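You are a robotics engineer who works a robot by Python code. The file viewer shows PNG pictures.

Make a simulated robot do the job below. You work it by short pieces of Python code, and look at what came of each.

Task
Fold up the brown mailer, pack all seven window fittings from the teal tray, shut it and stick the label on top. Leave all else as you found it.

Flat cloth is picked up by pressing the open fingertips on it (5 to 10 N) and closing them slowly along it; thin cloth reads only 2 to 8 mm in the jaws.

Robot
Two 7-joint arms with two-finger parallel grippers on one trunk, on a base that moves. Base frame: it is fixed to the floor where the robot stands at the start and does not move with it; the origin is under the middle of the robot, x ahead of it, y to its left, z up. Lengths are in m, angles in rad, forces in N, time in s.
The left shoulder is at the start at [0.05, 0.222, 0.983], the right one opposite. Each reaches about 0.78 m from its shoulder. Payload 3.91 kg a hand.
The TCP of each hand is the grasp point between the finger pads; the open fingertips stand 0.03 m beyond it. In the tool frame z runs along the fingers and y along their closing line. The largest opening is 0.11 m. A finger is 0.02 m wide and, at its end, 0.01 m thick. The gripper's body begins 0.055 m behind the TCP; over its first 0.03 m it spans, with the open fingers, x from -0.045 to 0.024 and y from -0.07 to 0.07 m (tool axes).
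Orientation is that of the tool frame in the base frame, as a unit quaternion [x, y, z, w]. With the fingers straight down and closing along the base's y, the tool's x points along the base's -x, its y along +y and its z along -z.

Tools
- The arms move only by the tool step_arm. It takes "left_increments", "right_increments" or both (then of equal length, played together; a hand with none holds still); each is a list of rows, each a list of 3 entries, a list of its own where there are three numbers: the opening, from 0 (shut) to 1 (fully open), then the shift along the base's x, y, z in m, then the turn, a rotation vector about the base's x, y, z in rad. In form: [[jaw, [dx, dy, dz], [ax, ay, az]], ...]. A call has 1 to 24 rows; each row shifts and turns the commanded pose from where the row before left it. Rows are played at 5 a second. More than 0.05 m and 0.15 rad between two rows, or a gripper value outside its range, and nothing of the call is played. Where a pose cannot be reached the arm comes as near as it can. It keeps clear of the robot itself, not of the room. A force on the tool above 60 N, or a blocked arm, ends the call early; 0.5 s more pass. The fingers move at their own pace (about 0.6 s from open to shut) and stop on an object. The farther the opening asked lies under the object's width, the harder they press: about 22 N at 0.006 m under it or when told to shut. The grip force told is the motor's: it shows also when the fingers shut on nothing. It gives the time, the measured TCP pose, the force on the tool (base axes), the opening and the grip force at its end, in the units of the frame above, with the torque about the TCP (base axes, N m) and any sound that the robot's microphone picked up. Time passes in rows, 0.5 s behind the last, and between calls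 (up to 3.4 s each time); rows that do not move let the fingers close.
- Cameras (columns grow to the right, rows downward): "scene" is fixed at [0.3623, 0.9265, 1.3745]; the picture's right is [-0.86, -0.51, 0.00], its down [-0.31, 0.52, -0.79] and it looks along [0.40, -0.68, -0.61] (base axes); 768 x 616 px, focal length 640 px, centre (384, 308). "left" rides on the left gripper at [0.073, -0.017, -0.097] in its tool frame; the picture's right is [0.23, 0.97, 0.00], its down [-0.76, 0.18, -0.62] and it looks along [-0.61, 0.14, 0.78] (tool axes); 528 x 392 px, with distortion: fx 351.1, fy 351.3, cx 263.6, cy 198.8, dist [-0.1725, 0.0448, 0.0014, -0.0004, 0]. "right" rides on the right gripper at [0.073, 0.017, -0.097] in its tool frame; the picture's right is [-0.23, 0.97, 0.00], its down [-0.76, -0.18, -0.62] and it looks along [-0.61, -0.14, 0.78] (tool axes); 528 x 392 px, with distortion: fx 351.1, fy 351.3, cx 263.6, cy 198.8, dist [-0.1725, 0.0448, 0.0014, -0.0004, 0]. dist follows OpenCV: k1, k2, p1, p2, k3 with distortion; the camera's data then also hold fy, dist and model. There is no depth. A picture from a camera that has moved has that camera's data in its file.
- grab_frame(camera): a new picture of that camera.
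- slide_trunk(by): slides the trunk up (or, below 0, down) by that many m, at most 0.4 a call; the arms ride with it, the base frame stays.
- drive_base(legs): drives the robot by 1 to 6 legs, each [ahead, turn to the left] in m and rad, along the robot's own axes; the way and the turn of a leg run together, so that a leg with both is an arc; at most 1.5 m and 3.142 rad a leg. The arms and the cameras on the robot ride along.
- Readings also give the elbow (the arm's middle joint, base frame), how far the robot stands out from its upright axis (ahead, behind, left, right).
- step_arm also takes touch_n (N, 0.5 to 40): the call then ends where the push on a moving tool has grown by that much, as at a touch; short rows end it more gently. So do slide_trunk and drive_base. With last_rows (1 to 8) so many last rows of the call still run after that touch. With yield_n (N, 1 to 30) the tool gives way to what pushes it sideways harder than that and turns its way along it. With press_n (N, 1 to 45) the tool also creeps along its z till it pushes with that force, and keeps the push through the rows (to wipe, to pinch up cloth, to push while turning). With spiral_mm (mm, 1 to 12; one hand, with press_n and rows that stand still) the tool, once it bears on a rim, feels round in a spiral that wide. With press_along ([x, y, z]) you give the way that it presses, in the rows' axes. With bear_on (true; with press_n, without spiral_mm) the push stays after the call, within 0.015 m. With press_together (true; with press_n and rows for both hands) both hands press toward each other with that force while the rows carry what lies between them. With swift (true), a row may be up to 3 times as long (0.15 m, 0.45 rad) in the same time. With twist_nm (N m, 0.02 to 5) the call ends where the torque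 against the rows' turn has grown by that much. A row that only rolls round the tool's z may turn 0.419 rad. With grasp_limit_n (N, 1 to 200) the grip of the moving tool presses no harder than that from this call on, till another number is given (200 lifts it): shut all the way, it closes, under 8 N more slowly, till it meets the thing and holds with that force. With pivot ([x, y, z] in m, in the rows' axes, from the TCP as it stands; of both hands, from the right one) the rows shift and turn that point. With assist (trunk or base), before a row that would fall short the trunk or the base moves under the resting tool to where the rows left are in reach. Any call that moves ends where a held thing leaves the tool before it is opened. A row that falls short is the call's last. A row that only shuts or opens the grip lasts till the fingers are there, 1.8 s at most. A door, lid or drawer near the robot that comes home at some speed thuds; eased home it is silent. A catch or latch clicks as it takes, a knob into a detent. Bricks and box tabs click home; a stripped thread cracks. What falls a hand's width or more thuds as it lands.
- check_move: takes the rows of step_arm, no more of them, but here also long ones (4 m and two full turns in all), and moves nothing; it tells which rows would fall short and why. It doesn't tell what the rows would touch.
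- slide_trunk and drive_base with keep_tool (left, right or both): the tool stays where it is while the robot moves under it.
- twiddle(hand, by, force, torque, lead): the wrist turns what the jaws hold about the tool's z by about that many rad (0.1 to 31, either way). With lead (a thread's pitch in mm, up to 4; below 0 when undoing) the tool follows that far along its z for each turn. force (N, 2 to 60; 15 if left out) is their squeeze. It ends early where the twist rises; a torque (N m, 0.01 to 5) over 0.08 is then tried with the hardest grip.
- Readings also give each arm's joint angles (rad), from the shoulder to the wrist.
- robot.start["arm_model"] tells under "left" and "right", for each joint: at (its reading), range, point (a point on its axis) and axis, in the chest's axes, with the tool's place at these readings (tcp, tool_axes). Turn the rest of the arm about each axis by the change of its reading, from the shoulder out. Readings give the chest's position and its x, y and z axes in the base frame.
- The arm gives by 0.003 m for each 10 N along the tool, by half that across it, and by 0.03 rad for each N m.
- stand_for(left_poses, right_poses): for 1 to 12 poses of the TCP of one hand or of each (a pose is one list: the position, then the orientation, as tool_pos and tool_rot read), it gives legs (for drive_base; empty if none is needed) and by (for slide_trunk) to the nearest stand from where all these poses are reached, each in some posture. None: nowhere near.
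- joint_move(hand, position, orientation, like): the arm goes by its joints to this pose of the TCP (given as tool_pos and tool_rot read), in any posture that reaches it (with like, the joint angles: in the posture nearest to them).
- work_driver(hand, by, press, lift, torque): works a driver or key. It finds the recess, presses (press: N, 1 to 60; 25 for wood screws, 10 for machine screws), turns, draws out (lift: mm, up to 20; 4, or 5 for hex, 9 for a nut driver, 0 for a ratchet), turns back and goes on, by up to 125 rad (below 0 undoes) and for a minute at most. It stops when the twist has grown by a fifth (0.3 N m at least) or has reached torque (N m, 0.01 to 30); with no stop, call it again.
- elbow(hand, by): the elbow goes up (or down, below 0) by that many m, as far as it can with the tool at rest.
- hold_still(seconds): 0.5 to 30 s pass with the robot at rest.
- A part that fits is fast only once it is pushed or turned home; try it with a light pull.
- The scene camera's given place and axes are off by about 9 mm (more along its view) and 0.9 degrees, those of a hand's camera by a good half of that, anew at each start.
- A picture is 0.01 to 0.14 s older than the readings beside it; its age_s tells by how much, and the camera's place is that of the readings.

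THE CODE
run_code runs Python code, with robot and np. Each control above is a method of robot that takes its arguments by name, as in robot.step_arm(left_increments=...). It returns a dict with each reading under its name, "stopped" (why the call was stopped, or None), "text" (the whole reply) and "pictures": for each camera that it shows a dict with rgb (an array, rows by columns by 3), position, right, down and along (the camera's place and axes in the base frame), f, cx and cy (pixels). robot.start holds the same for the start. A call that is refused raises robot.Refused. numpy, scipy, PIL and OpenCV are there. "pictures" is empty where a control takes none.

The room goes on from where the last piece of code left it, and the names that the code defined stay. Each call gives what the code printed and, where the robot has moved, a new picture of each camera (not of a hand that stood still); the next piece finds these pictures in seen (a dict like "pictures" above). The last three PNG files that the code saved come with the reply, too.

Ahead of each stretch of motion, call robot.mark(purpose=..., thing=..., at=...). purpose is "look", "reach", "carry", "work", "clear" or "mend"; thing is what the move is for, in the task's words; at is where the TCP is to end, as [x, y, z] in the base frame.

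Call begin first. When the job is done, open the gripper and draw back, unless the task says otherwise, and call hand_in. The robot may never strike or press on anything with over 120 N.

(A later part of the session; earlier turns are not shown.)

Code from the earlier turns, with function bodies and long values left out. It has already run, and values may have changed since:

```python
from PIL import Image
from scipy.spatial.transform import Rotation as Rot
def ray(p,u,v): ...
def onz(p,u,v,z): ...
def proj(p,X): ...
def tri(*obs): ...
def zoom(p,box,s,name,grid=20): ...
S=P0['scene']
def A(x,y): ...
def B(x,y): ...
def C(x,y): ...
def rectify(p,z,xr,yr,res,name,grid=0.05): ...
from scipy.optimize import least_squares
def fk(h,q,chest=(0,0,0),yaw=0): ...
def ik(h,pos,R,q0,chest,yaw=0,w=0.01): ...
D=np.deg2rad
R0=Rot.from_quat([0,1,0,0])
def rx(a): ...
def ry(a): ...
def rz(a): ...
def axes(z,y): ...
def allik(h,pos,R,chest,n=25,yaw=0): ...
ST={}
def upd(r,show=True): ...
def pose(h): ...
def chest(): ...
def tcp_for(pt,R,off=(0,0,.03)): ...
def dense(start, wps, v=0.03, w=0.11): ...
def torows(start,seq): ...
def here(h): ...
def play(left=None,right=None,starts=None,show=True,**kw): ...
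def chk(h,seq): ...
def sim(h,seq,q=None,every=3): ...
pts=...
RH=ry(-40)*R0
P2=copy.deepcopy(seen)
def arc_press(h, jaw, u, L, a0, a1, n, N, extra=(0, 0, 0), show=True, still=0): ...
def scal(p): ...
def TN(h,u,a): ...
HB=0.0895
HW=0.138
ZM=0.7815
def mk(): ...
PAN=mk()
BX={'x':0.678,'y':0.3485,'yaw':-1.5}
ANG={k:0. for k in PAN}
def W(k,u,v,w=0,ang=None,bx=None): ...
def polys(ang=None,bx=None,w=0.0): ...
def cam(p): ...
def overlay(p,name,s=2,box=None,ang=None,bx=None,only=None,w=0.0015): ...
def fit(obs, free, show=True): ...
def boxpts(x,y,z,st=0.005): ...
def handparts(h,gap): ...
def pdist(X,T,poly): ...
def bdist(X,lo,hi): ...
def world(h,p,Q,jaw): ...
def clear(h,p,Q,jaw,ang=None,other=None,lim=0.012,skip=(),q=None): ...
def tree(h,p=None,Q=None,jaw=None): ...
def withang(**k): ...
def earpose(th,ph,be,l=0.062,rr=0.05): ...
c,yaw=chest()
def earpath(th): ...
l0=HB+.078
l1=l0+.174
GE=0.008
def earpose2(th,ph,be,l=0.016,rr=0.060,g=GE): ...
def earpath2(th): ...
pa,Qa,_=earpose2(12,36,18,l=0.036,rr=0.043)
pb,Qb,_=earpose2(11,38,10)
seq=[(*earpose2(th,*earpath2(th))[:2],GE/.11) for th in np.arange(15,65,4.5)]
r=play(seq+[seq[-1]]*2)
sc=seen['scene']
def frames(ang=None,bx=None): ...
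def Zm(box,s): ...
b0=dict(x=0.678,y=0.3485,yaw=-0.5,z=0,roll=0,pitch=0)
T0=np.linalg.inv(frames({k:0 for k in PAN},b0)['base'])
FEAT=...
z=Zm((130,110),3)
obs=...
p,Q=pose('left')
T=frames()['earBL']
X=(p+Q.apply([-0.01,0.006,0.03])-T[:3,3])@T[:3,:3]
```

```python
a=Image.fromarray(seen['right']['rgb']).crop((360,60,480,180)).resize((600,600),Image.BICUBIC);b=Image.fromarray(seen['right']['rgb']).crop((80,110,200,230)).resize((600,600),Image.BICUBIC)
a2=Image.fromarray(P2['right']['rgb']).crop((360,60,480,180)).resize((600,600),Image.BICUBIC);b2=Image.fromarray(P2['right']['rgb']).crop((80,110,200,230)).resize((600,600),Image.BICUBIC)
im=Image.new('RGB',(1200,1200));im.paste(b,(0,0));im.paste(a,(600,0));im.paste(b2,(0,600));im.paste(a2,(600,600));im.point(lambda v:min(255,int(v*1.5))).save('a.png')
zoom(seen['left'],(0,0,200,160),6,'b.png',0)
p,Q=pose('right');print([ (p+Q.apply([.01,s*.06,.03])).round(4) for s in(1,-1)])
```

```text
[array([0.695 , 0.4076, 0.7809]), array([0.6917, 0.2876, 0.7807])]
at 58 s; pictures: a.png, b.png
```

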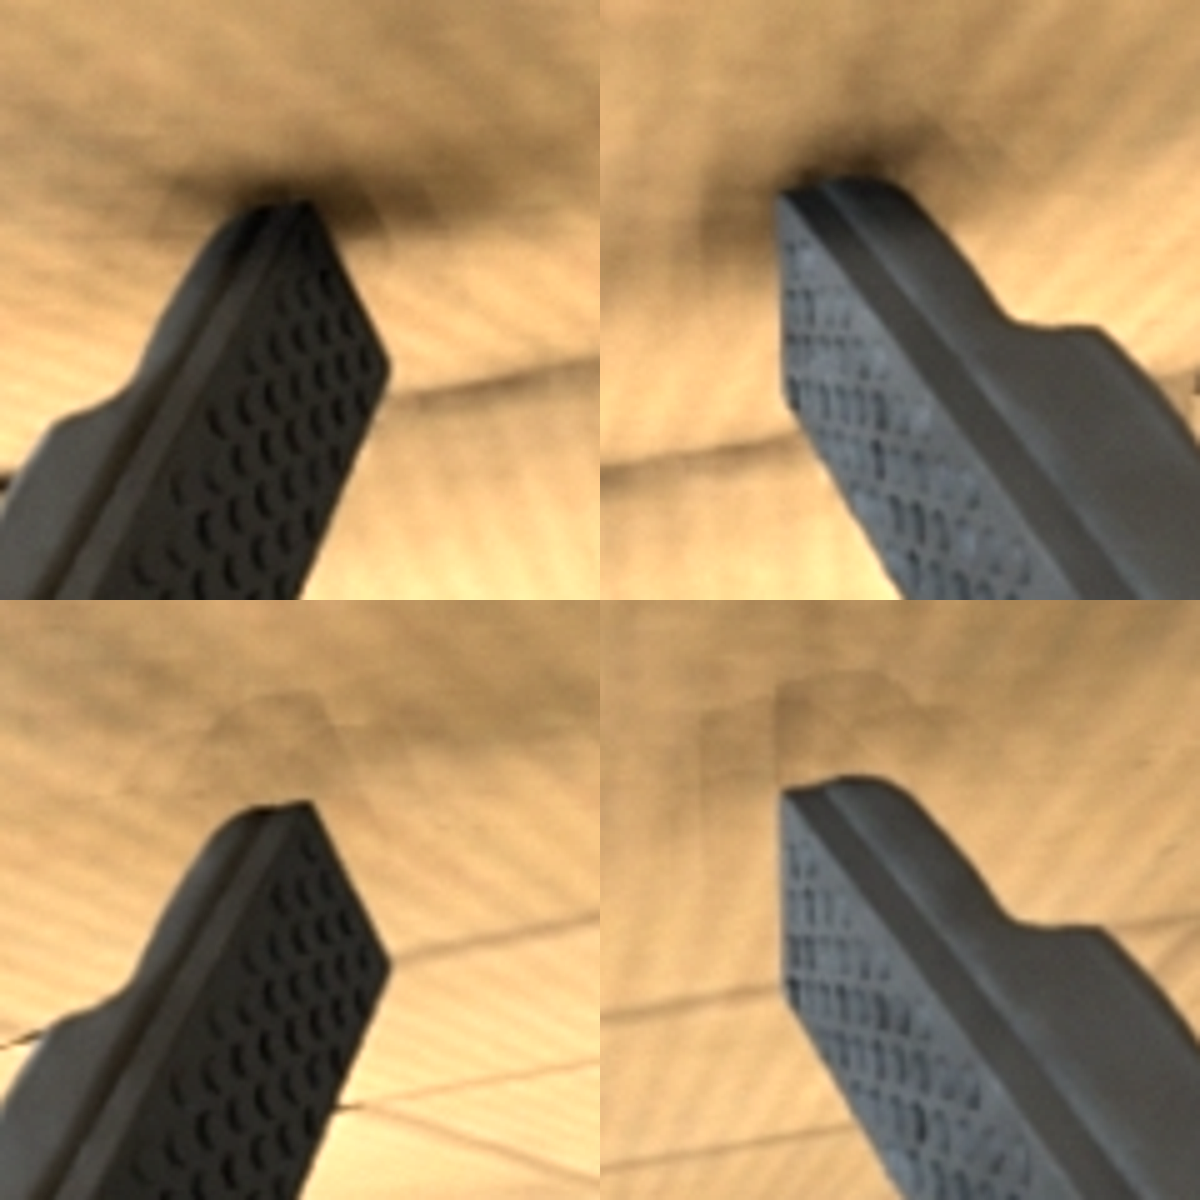

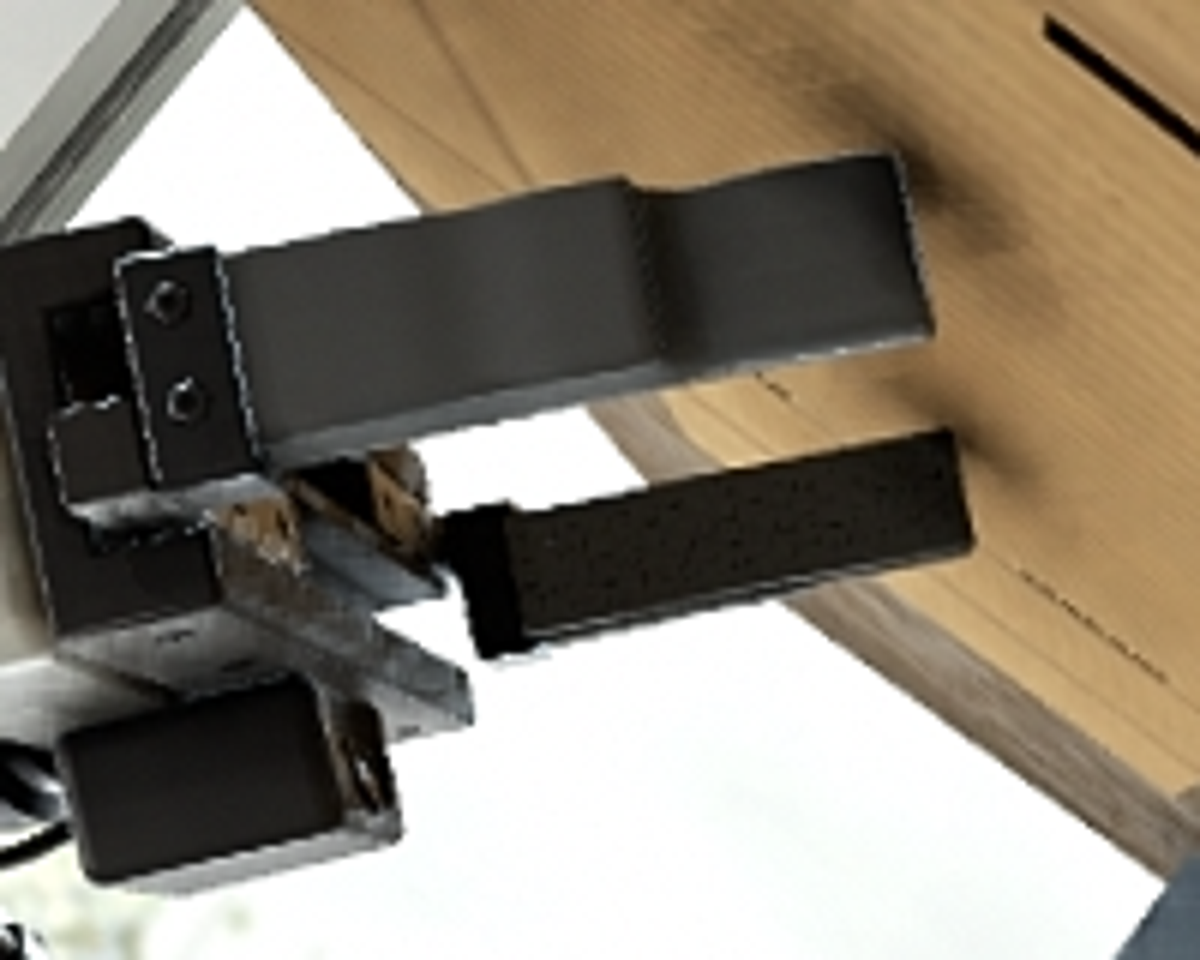

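```python
BX.update(x=0.6808,y=0.345,yaw=-3.86,z=0,roll=0,pitch=0);ANG.update(back=50.6,lid=-3,earBL=22.2)
def earpose3(th,ph,thh,phh,be,l,rr,g=0.011):
    a=withang(back=th,earBL=ph,lid=np.interp(th,[50,128],[-3,4]));T=frames(a)['earBL'];Th=frames(withang(back=thh,earBL=phh))['earBL']
    Q=axes(-(np.cos(D(be))*Th[:3,1]+np.sin(D(be))*Th[:3,0]),-Th[:3,2])
    return tcp_for((T@np.array([HB+rr,.1345+l,-.0015,1]))[:3],Q,(-0.01,g/2,0.03)),Q,a
p,Q=pose('left')
s=least_squares(lambda x:np.r_[(earpose3(50.6,22.2,*x)[1]*Q.inv()).as_rotvec(),(earpose3(50.6,22.2,*x)[0]-p)*20],[64,5,35,.033,.05],x_scale=[1,1,1,.001,.001]);print(s.x,s.fun)
X0=s.x
def path3(th):
    f=lambda a,b:np.interp(th,a,b)
    return earpose3(th,f([50.6,90,110],[22.2,2,-3]),th+f([50.6,95],[X0[0]-50.6,3]),f([50.6,90,110],[X0[1],-12,-16]),f([50.6,100],[X0[2],41]),f([50.6,60],[X0[3]+.001,X0[3]+.002]),X0[4])
q=np.array(ST['left_joint angles']);oth=tree('right')
for th in [50.6,64,80,96,112,128]:
    p,Q,a=path3(th);q,e,er=ik('left',p,Q,q,c,yaw)
    print(th,p.round(3),q.round(2),round(e,3),clear('left',p,Q,GE/.11,a,oth,skip=('earBL','back'),q=q))
```

```text
[64.2718  9.7112 34.6175  0.0305  0.0488] [ 0.0155 -0.0051  0.0166  0.0269  0.0119 -0.0213]
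50.6 [0.8   0.531 0.838] [ 1.24  0.52 -0.83  0.79  1.93 -1.75 -0.94] 0.0 []
64 [0.794 0.534 0.84 ] [ 1.22  0.54 -0.81  0.84  1.93 -1.76 -1.13] 0.0 []
80 [0.788 0.535 0.841] [ 1.21  0.56 -0.8   0.92  1.9  -1.75 -1.35] 0.0 []
96 [0.779 0.536 0.842] [ 1.16  0.63 -0.78  1.09  1.85 -1.69 -1.5 ] 0.0 []
112 [0.765 0.536 0.84 ] [ 1.04  0.75 -0.72  1.37  1.8  -1.52 -1.62] 0.0 []
128 [0.75  0.537 0.833] [ 0.85  0.87 -0.63  1.63  1.75 -1.28 -1.74] 0.0 []
at 58 s; pictures: none, as the robot has not moved
```

```python
seq=[(path3(th)[0]+[0,0.0015,0],path3(th)[1],GE/.11) for th in np.arange(55,96,4.5)]
r=play(seq+[seq[-1]]*2)
```

```text
stopped: stopped in row 12 (left hand): the held thing left the tool; the commanded pose is now the measured one
  L [0.7788, 0.5305, 0.8492] F [2.8, -1.9, -1.7] T [0.07, -0.05, 0.21] gap 0.0085 g 4.4 q [ 1.17  0.61 -0.76  1.09  1.84 -1.71 -1.49]
  R [0.6781, 0.3505, 0.8117] F [-3.9, -3.9, 23.9] T [-0.09, -0.2, -0.12] gap 0.11 g 0.0 q [ 1.78  0.22 -1.86  2.   -2.2   1.46 -1.24]
  > left joints allow a turn about the tool's z of: [1.396, -4.538]
  > stopped in row 12 (left hand): the held thing left the tool; the commanded pose is now the measured one
at 61 s; pictures: scene, left
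```

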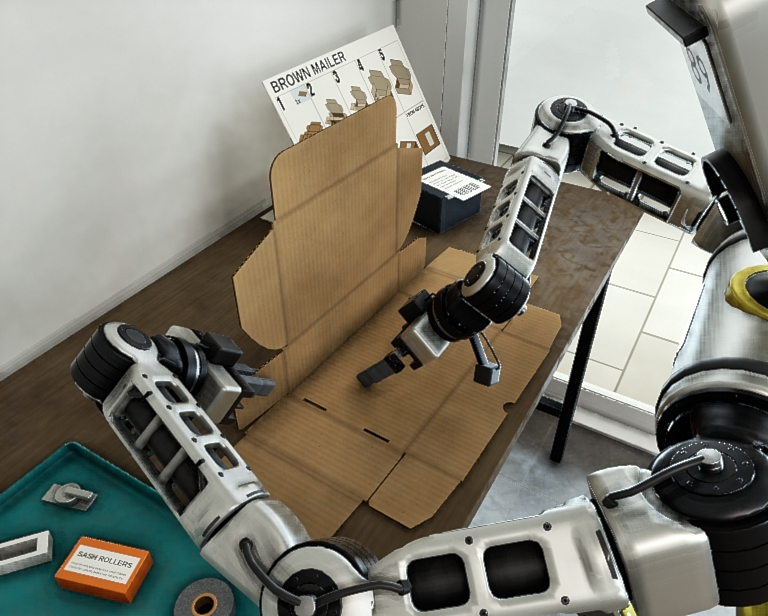

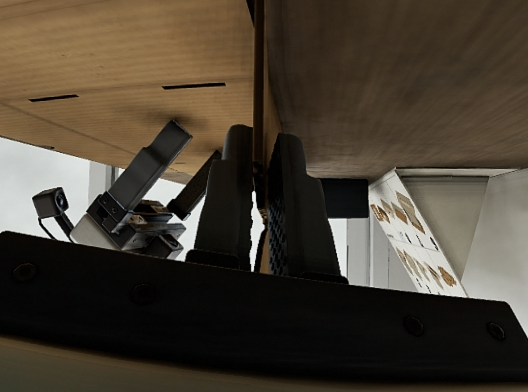

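```python
sc=seen['scene']
zoom(sc,(200,80,580,540),3,'a.png',20)
```

```text
at 61 s; pictures: a.png
```

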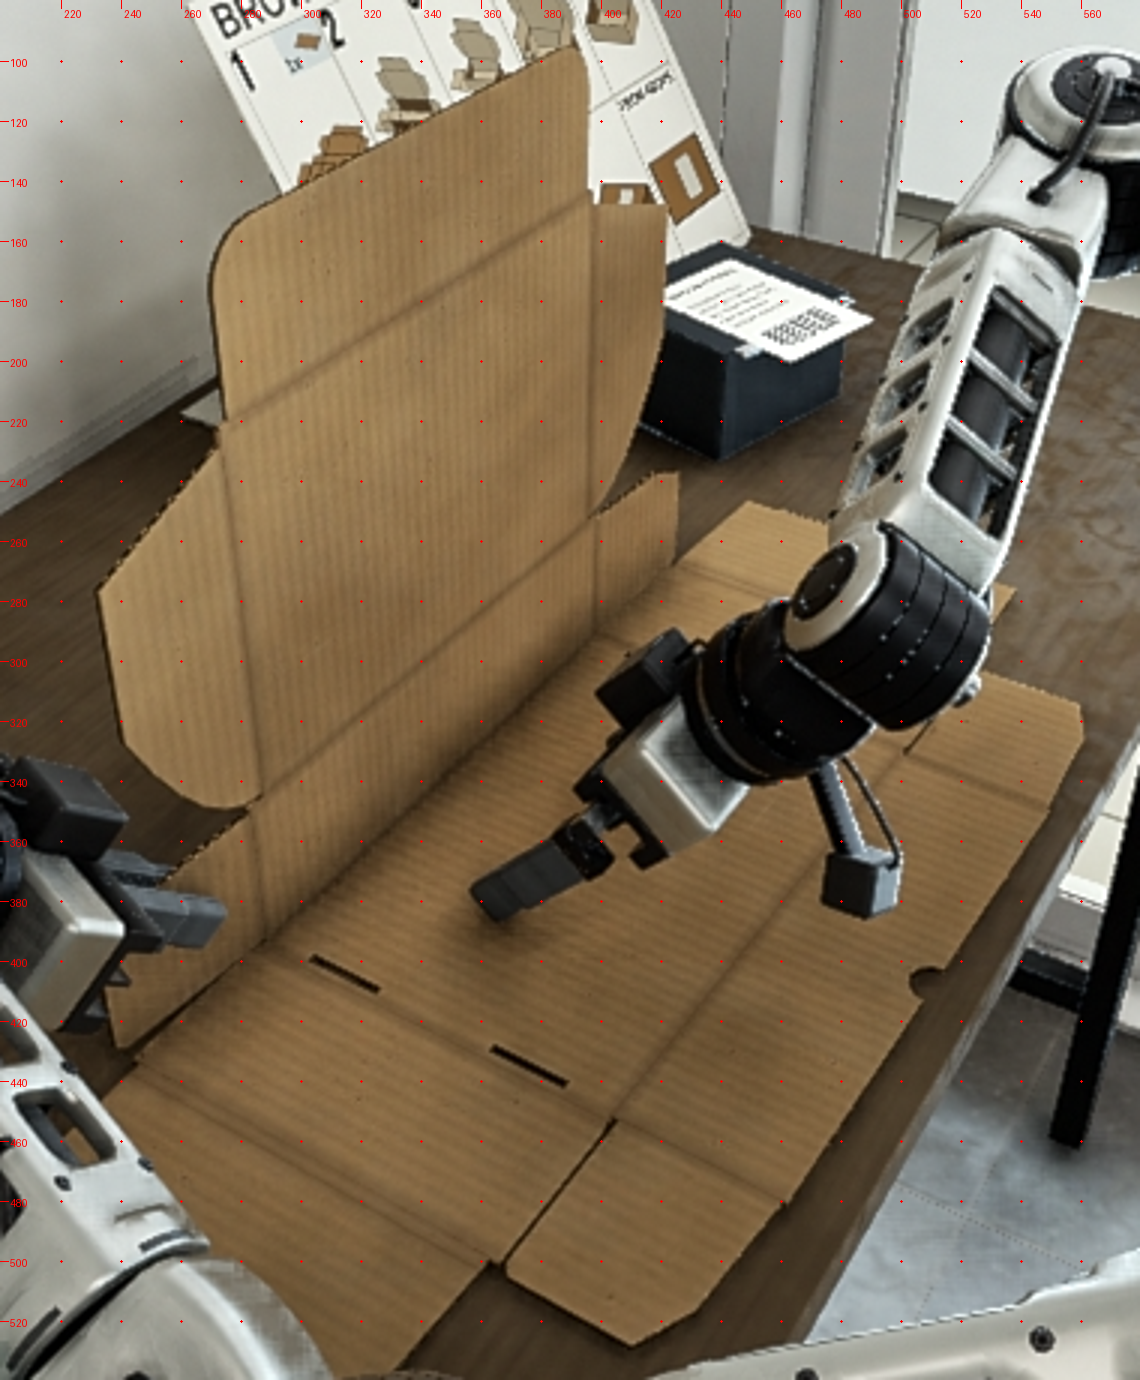

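```python
z=Zm((200,80),3)
obs=[(sc,'base',FEAT['slotBL1'],z(311,958)),(sc,'base',FEAT['slotBL2'],z(379,990)),(sc,'base',FEAT['slotFL1'],z(492,1049)),(sc,'base',FEAT['slotFL2'],z(567,1084)),(sc,'base',FEAT['base FL'],z(614,1120)),(sc,'front',FEAT['FL top'],z(790,1203)),(sc,'front',FEAT['FR top'],z(1051,807)),(sc,'innerR',FEAT['Rinner F'],z(1016,589)),(sc,'innerR',FEAT['Rinner B'],z(749,501)),
(sc,'dustL',(l0+.144,.195),z(100,595)),(sc,'dustL',(l0+.076,.195),z(124,742)),(sc,'lid',(l1,.126),z(220,424)),(sc,'lid',(l1,-.126),z(592,190)),(sc,'lid',(l0,-.126),z(591,516)),(sc,'lid',(l0,.126),z(262,796)),(sc,'earBL',(HB+.004,.217),z(119,1048)),(sc,'earBR',(HB+.059,-.218),z(677,473))]
fit(obs,['x','y','yaw','back','lid','earBL'])
p,Q=pose('left');th0,ph0=ANG['back'],ANG['earBL']
s=least_squares(lambda x:np.r_[(earpose3(th0,ph0,*x)[1]*Q.inv()).as_rotvec(),(earpose3(th0,ph0,*x)[0]-p)*20],[98,-12,40,.033,.05],x_scale=[1,1,1,.001,.001]);print(s.x,s.fun)
X0=s.x;p0,Q0=p,Q
def rotabout(p,Q,pt,ax,deg):
    R=Rot.from_rotvec(np.array(ax)*D(deg));return pt+R.apply(p-pt),R*Q
hp=W('base',HB,0);hax=-frames()['base'][:3,1]
q=np.array(ST['left_joint angles'])
for d in [0,12,24,38]:
    p,Q=rotabout(p0,Q0,hp,hax,d);q,e,er=ik('left',p,Q,q,c,yaw)
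    print(d,p.round(3),q.round(2),round(e,3),clear('left',p,Q,GE/.11,withang(back=th0+d),oth,skip=('earBL','back'),q=q))
```

```text
{'x': np.float64(0.6776), 'y': np.float64(0.3463), 'yaw': np.float64(-2.6581), 'back': np.float64(90.1305), 'lid': np.float64(0.1992), 'earBL': np.float64(-6.1631)} res [ 0.4 -0.6  0.6 -0.4  0.4 -0.8 -0.  -0.4  0.7 -0.7 -0.4  0.4  0.  -1.1
  0.1  0.4 -0.4  0.5 -1.2 -1.5 -0.5  0.4  0.1  2.   0.8  0.5 -0.9  1.7
  0.3  0.3 -0.1  0.2  0.6  0.2]
[ 99.3897 -14.3675  40.2224   0.0246   0.0558] [-0.0008 -0.0048  0.0121  0.0202 -0.0031  0.    ]
0 [0.779 0.53  0.849] [ 1.17  0.61 -0.76  1.09  1.84 -1.72 -1.49] 0.0 []
12 [0.765 0.531 0.848] [ 1.05  0.72 -0.7   1.35  1.8  -1.56 -1.54] 0.0 []
24 [0.751 0.532 0.845] [ 0.92  0.82 -0.63  1.56  1.76 -1.39 -1.61] 0.0 []
38 [0.737 0.532 0.837] [ 0.74  0.91 -0.55  1.76  1.71 -1.17 -1.74] 0.0 []
at 61 s; pictures: none, as the robot has not moved
```

```python
seq=[(*rotabout(p0,Q0,hp,hax,d),GE/.11) for d in np.linspace(4.25,34,8)]
r=play(seq+[seq[-1]]*2)
fr=robot.grab_frame(camera='scene')['pictures']['scene'];Image.fromarray(fr['rgb']).save('a.png')
```

```text
stopped: None
  L [0.7414, 0.5325, 0.8399] F [3.7, -1.4, 1.4] T [-0.06, -0.11, 0.23] gap 0.0086 g 3.7 q [ 0.79  0.88 -0.57  1.71  1.72 -1.23 -1.69]
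  R [0.6781, 0.3506, 0.8117] F [-4.6, -5.4, 24.5] T [-0.1, -0.17, -0.16] gap 0.11 g 0.0 q [ 1.78  0.22 -1.86  2.   -2.2   1.46 -1.24]
  > left joints allow a turn about the tool's z of: [1.222, -4.712]
at 63 s; pictures: scene, left, a.png
```

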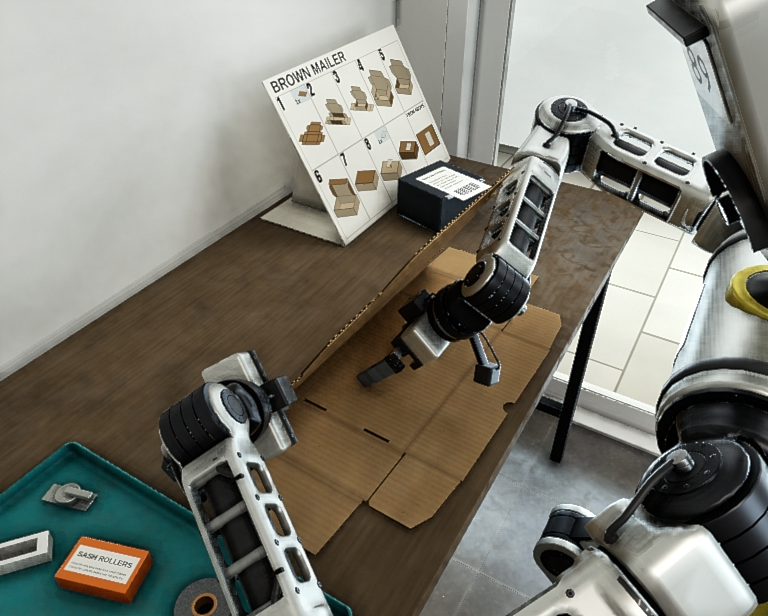

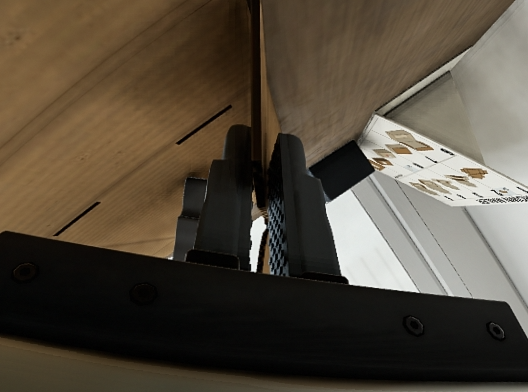

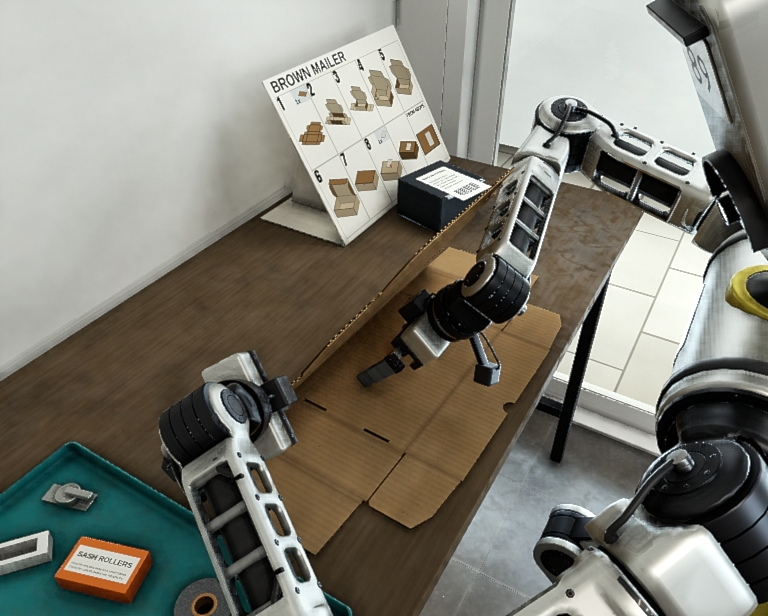

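```python
robot.mark(purpose='clear',thing='back wall',at=[0.78,0.53,0.85])
ds=np.linspace(34,-2,8)[1:]
seq=[(*rotabout(p0,Q0,hp,hax,d),GE/.11) for d in ds]
seq+=[(seq[-1][0],seq[-1][1],j) for j in(0.25,0.45)]
r=play(seq)
```

```text
stopped: None
  L [0.7789, 0.5302, 0.8478] F [1.4, -2.3, 0.3] T [0.04, -0.02, 0.04] gap 0.0497 g 0.0 q [ 1.18  0.57 -0.75  1.03  1.82 -1.76 -1.48]
  R [0.6781, 0.3506, 0.8117] F [-4.0, -4.3, 24.7] T [-0.15, -0.16, -0.17] gap 0.11 g 0.0 q [ 1.78  0.22 -1.86  2.   -2.2   1.46 -1.24]
  > left joints allow a turn about the tool's z of: [1.396, -4.538]
at 65 s; pictures: scene, left
```

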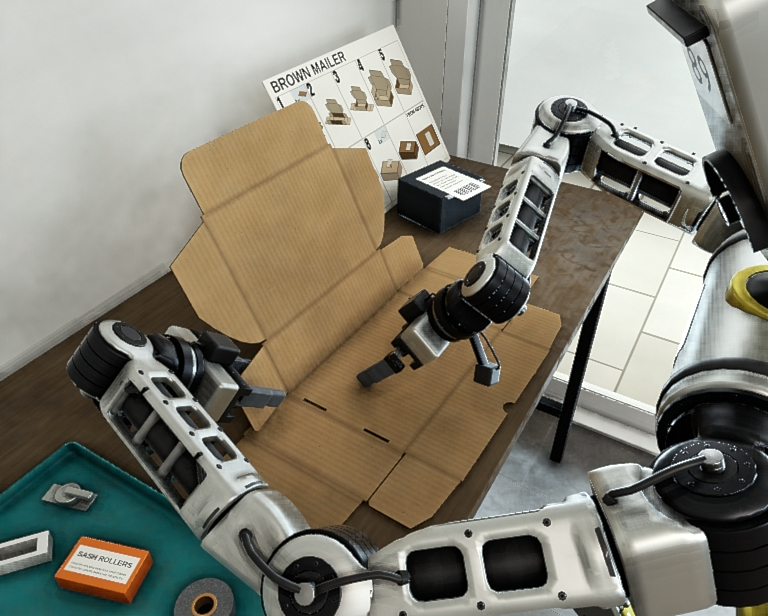

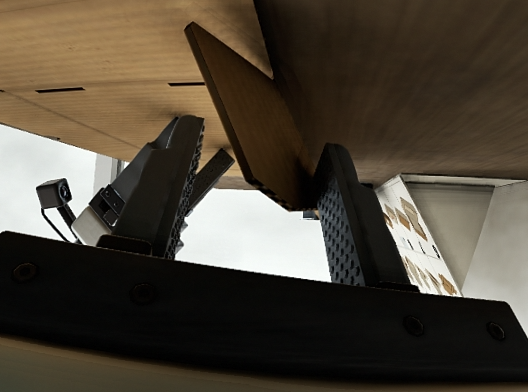

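```python
sc=seen['scene']
obs=[(sc,'dustL',(l0+.144,.195),(171,265.5)),(sc,'dustL',(l0+.076,.195),(200,317)),(sc,'lid',(l1,.126),(201,216)),(sc,'lid',(l1,-.126),(329,145)),(sc,'lid',(l0,-.126),(378,249)),(sc,'earBL',(HB+.004,.217),(257,431)),(sc,'earBR',(HB+.059,-.218),(413,236)),(seen['left'],'earBL',(HB+.004,.217),(188,24))]
fit(obs,['back','lid','earBL'])
overlay(sc,'b.png',3,(150,90,580,540));overlay(seen['left'],'a.png')
print(clear('left',*here('left'),lim=0.02))
r=upd(robot.hold_still(seconds=1.0))
```

```text
{'back': np.float64(63.6853), 'lid': np.float64(-0.2965), 'earBL': np.float64(16.5466)} res [-2.1 -0.3 -2.2 -0.1  0.5 -0.6  1.4 -2.  -1.7  1.6  0.1 -0.2 -1.3 -0.3
 -1.5 -2.1]
['f+/back 15', 'f+/earBL -1', 'f+/dustL 12', 'f-/earBL 17', 'body/dustL 5']
stopped: None
  L [0.779, 0.5303, 0.8478] F [0.3, -0.5, -0.4] T [-0.02, -0.01, 0.03] gap 0.0495 g 0.4 q [ 1.18  0.57 -0.75  1.03  1.82 -1.76 -1.48]
  R [0.6781, 0.3506, 0.8117] F [-4.8, -3.9, 25.2] T [-0.09, -0.22, -0.16] gap 0.11 g 0.1 q [ 1.78  0.22 -1.86  2.   -2.2   1.46 -1.24]
at 66 s; pictures: scene, b.png, a.png
```

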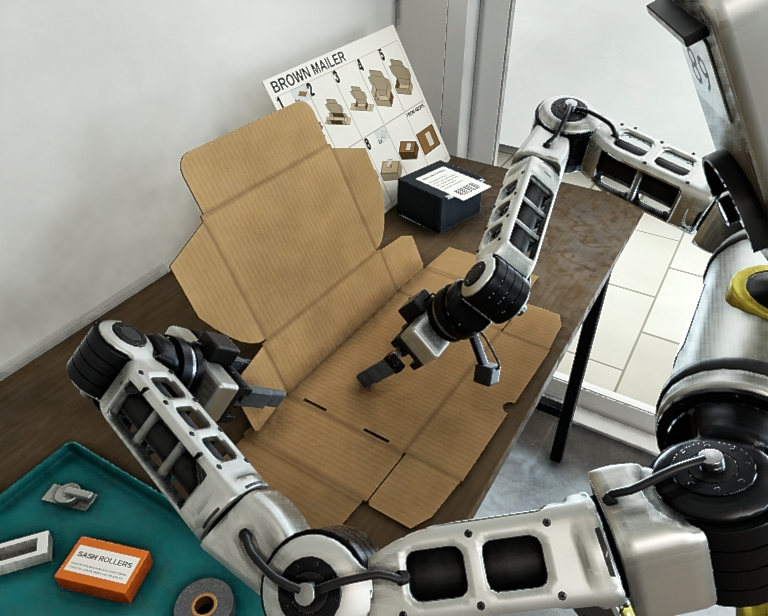

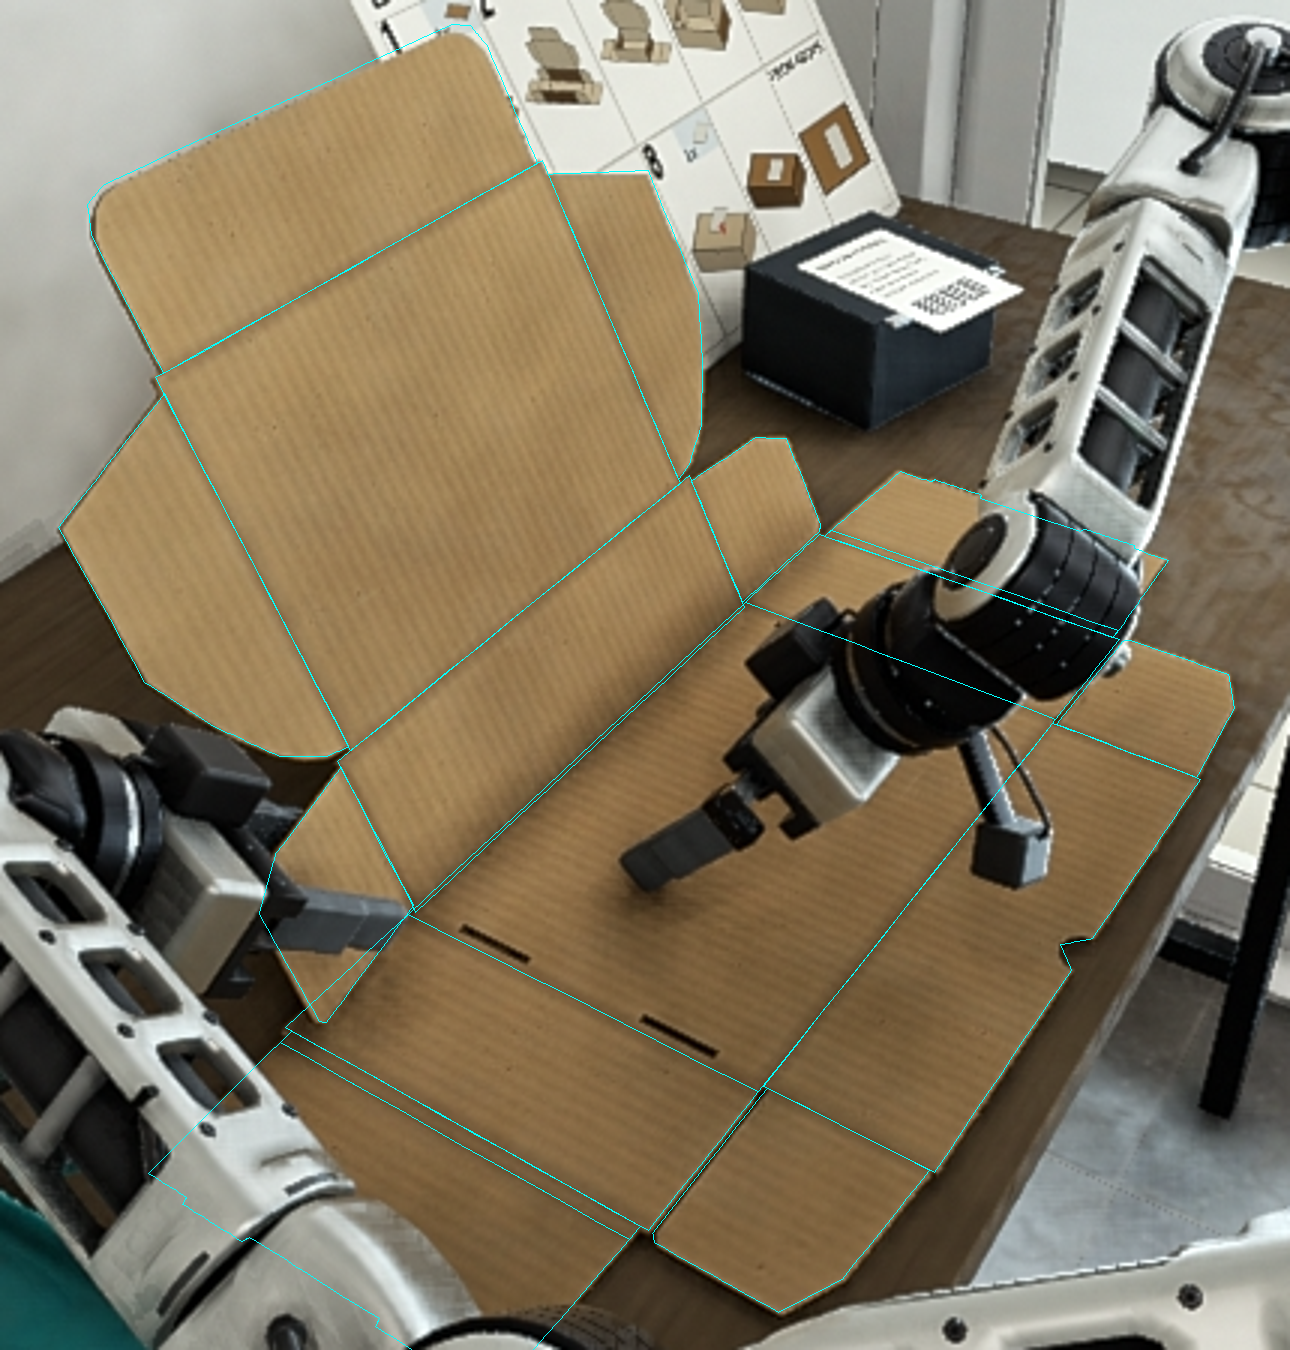

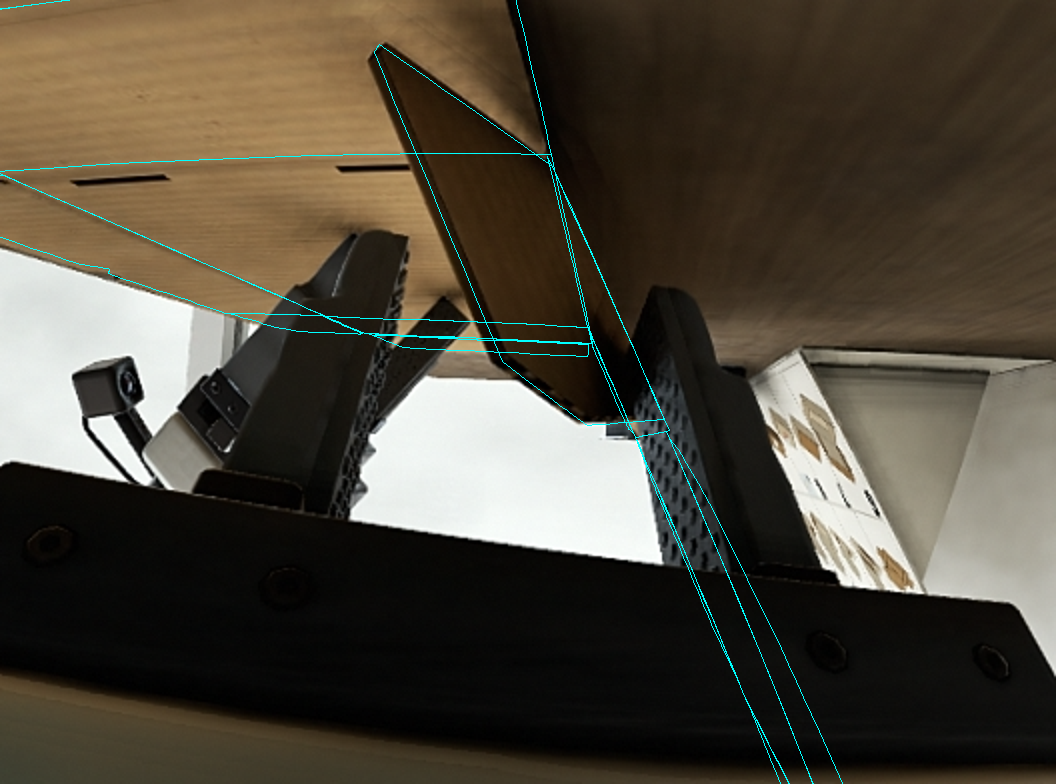

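```python
def earpose4(th,ph,be=40,l=0.052,rr=0.064):
    a=withang(back=th,earBL=ph,lid=0);T=frames(a)['earBL']
    return (T@np.array([HB+rr,.1345+l,0,1]))[:3],axes(-(np.cos(D(be))*T[:3,1]+np.sin(D(be))*T[:3,0]),-T[:3,2]),a
pRw=np.array([0.665,0.055,0.87]);oth=tree('right',pRw,R0,1.0)
q=np.array(ST['left_joint angles'])
for th,ph in [(88,-12),(110,-16),(130,-20),(146,-24)]:
    p,Q,a=earpose4(th,ph);q,e,er=ik('left',p,Q,q,c,yaw)
    print(th,p.round(3),q.round(2),round(e,3),clear('left',p,Q,0.03,a,oth,skip=('earBL','back'),q=q))
seqR=dense(here('right'),[(here('right')[0]+[-0.004,-0.01,0.025],RH,1.0,1),(pRw,R0,1.0,8)])
qR=sim('right',seqR,every=4)
for th in(110,130,146): print(clear('right',pRw,R0,1.0,withang(back=th),q=qR,lim=0.025))
print([clear('right',*s,withang(back=90)) for s in seqR])
```

```text
88 [0.789 0.527 0.845] [ 1.23  0.51 -0.77  0.87  1.83 -1.82 -1.41] 0.0 []
110 [0.767 0.527 0.847] [ 1.05  0.68 -0.68  1.31  1.78 -1.6  -1.54] 0.0 []
130 [0.748 0.527 0.842] [ 0.88  0.8  -0.59  1.61  1.7  -1.38 -1.71] 0.0 []
146 [0.734 0.526 0.835] [ 0.73  0.89 -0.53  1.81  1.61 -1.19 -1.87] 0.0 []
0 [0.674 0.341 0.837] [ 1.83  0.27 -1.81  2.04 -2.11  1.46 -1.3 ] 0.0 0.0 elb [0.57 0.06 1.05]
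4 [0.67  0.198 0.853] [ 1.88  0.78 -1.74  2.09 -1.7   1.41 -1.82] 0.0 0.0 elb [ 0.5  -0.07  1.05]
8 [0.665 0.055 0.87 ] [ 1.9   1.06 -1.74  1.82 -1.38  1.65 -2.39] 0.0 0.0 elb [ 0.44 -0.13  1.03]
[]
['f+/dustR 24']
[]
[[], [], [], [], [], [], [], [], []]
at 66 s; pictures: none, as the robot has not moved
```

```python
robot.mark(purpose='mend',thing='over-fold the back wall further (it sprang back)',at=[0.734,0.526,0.835])
p,Q,a=earpose4(88,-12)
seq=dense(here('left'),[(p,Q,0.06,4),(p,Q,0.0,1)])
r=play(seq+[seq[-1]])
robot.mark(purpose='clear',thing='right hand out of the lid\'s way',at=[0.665,0.05,0.87])
pRw=np.array([0.665,0.05,0.87])
seqR=dense(here('right'),[(here('right')[0]+[-0.002,-0.002,0.02],RH,1.0,1),(pRw,R0,1.0,8)])
r=play(right=seqR)
```

```text
stopped: None
  L [0.7869, 0.5264, 0.8459] F [0.1, 0.5, 2.8] T [0.09, 0.21, -0.01] gap 0.0024 g 22.2 q [ 1.23  0.5  -0.77  0.87  1.83 -1.82 -1.41]
  R [0.6781, 0.3506, 0.8117] F [-4.4, -3.7, 24.6] T [-0.12, -0.21, -0.16] gap 0.11 g 0.1 q [ 1.78  0.22 -1.86  2.   -2.2   1.46 -1.24]
  > left joints allow a turn about the tool's z of: [1.571, -4.538]
stopped: None
  L [0.7889, 0.5269, 0.8451] F [-1.9, 1.0, 4.4] T [-0.04, 0.29, -0.09] gap 0.0024 g 21.6 q [ 1.23  0.5  -0.77  0.86  1.83 -1.83 -1.42]
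  R [0.6648, 0.05, 0.8573] F [0.4, 0.7, 0.5] T [-0.01, -0.02, 0.0] gap 0.11 g 0.0 q [ 1.9   1.07 -1.78  1.82 -1.37  1.62 -2.42]
  > right joints allow a turn about the tool's z of: [5.411, -0.524]
at 71 s; pictures: scene, right, left
```

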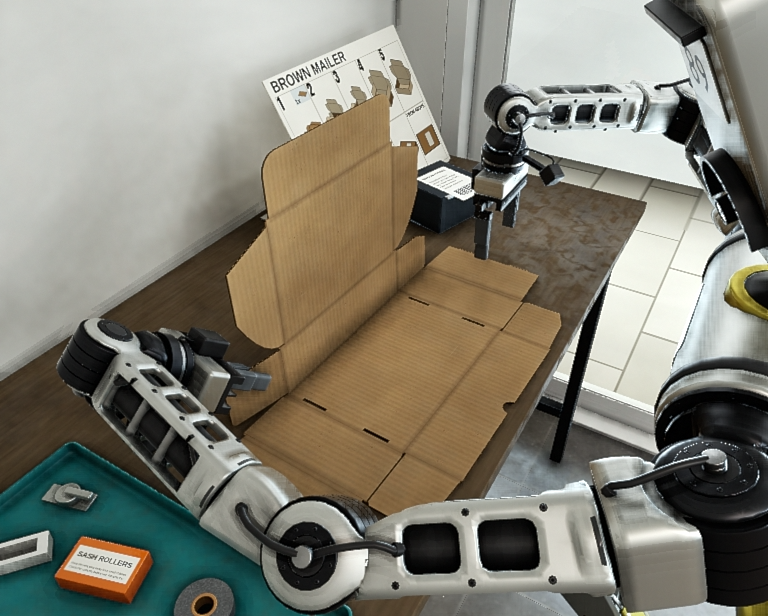

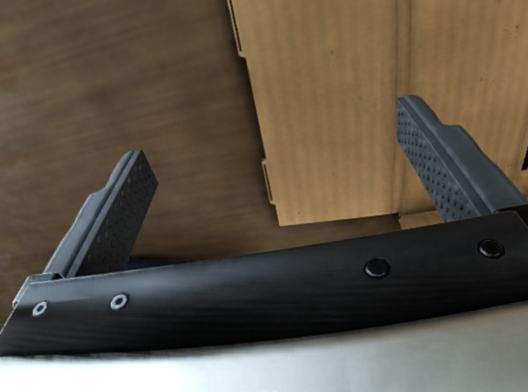

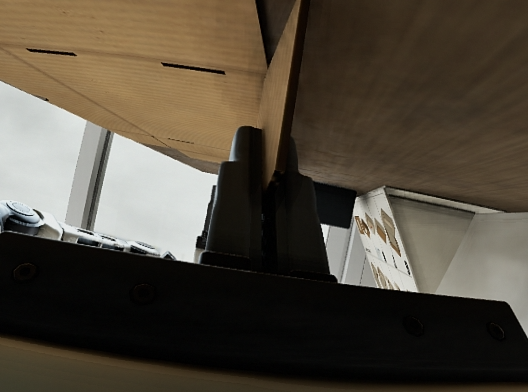

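```python
robot.mark(purpose='work',thing='over-fold the back wall',at=[0.734,0.526,0.835])
phs=lambda th:np.interp(th,[88,146],[-12,-24])
up=np.array([0,0,0.0005])
seq=[(earpose4(th,phs(th))[0]+up,earpose4(th,phs(th))[1],0.0) for th in np.linspace(88,146,12)[1:]]
r=play(seq+[seq[-1]]*5)
```

```text
stopped: None
  L [0.7359, 0.5253, 0.8362] F [-1.2, 0.3, 6.5] T [-0.14, 0.33, 0.2] gap 0.0039 g 22.2 q [ 0.74  0.9  -0.55  1.81  1.63 -1.17 -1.86]
  R [0.6648, 0.0499, 0.857] F [0.9, 0.0, -0.7] T [0.0, 0.0, 0.01] gap 0.11 g 0.1 q [ 1.9   1.07 -1.78  1.82 -1.37  1.62 -2.42]
  > left joints allow a turn about the tool's z of: [1.047, -4.887]
at 74 s; pictures: scene, left
```

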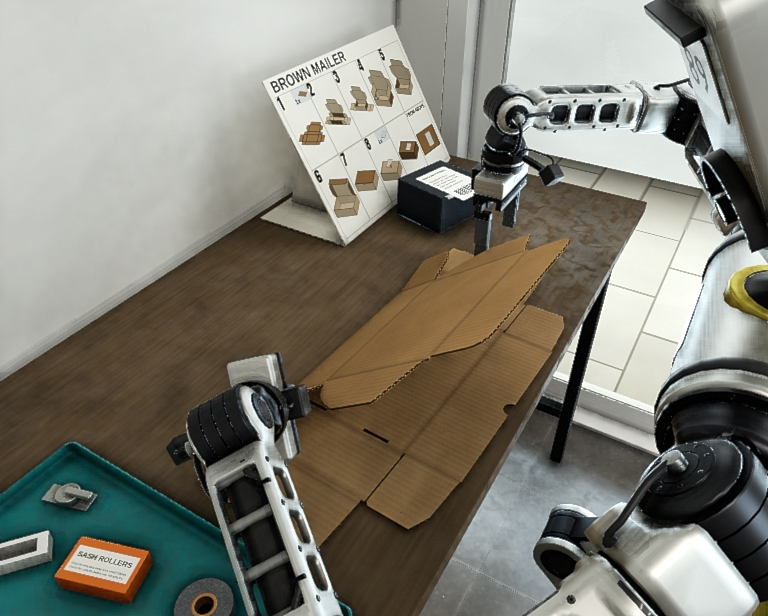

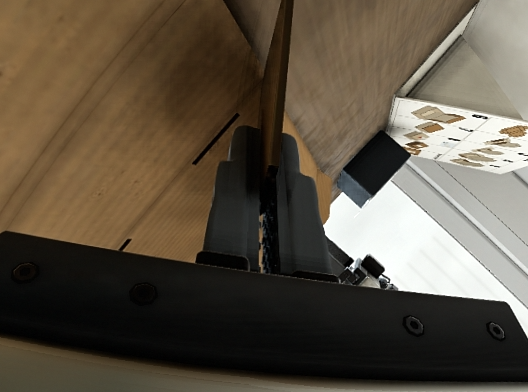

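```python
sc=seen['scene'];ANG.update(back=140,lid=0)
fit([(sc,'lid',(l1,.126,-.0015),(431,357)),(sc,'dustL',(l0+.144,.195,-.0015),(371,404)),(sc,'dustR',(l0+.144,-.195,-.0015),(528,236)),(sc,'tuck',(l1+.069,-.117,-.0015),(569,239))],['back','lid'])
robot.mark(purpose='clear',thing='back wall',at=[0.79,0.527,0.845])
seq=[(earpose4(th,phs(th))[0]+up,earpose4(th,np.interp(th,[88,146],[0,-24]))[1],0.0) for th in np.linspace(146,88,10)[1:]]
seq=[(earpose4(th,np.interp(th,[88,146],[0,-24]))[0]+up,Q,j) for (p,Q,j),th in zip(seq,np.linspace(146,88,10)[1:])]
r=play(seq+[seq[-1]]*3)
r=play([(*here('left')[:2],j) for j in (0.2,0.45,0.6)])
```

```text
{'back': np.float64(143.761), 'lid': np.float64(-0.7834)} res [-2.   2.7  1.9 -0.7 -0.1 -1.9  1.1 -1.1]
stopped: None
  L [0.7786, 0.5306, 0.8459] F [-0.9, 0.5, 4.9] T [0.09, 0.05, -0.09] gap 0.0024 g 21.7 q [ 1.1   0.64 -0.7   1.18  1.82 -1.65 -1.15]
  R [0.6649, 0.05, 0.8571] F [-0.4, -0.2, -0.3] T [-0.04, 0.0, 0.01] gap 0.11 g 0.0 q [ 1.9   1.07 -1.78  1.82 -1.37  1.62 -2.42]
  > left joints allow a turn about the tool's z of: [1.745, -4.189]
stopped: None
  L [0.7764, 0.5296, 0.8442] F [-0.2, -0.9, -0.8] T [-0.03, -0.04, 0.02] gap 0.0663 g 0.2 q [ 1.09  0.64 -0.7   1.2   1.82 -1.64 -1.14]
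  R [0.6651, 0.0501, 0.857] F [-0.1, -0.7, -0.7] T [0.0, 0.01, 0.0] gap 0.11 g 0.0 q [ 1.9   1.07 -1.78  1.82 -1.37  1.62 -2.42]
  > left joints allow a turn about the tool's z of: [1.745, -4.189]
at 79 s; pictures: scene, left
```

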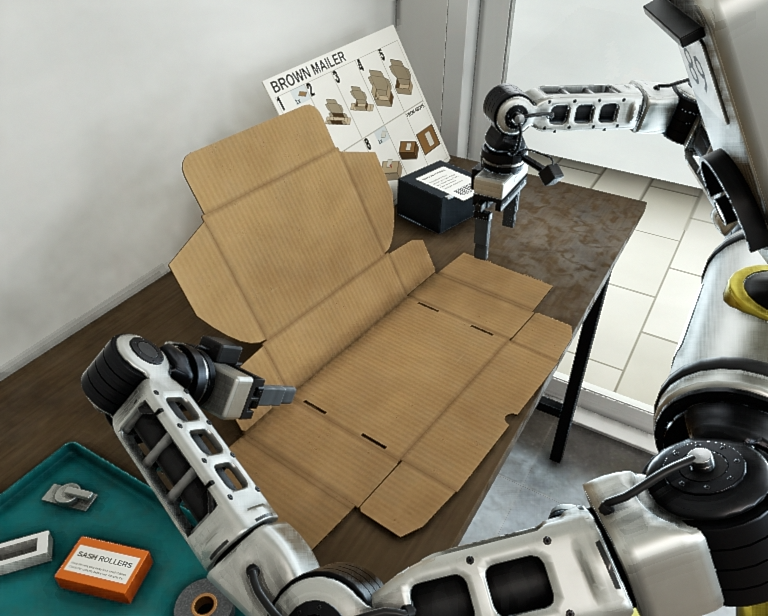

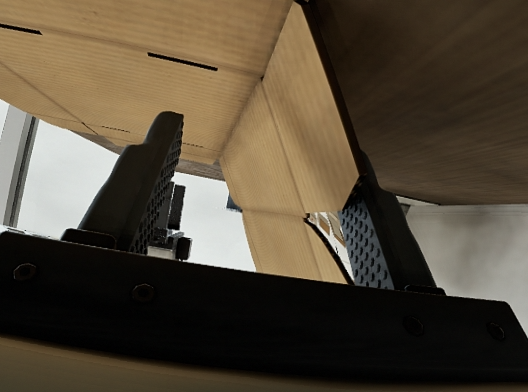

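```python
sc=seen['scene'];zoom(sc,(150,90,590,550),3,'a.png',20)
```

```text
at 79 s; pictures: a.png
```

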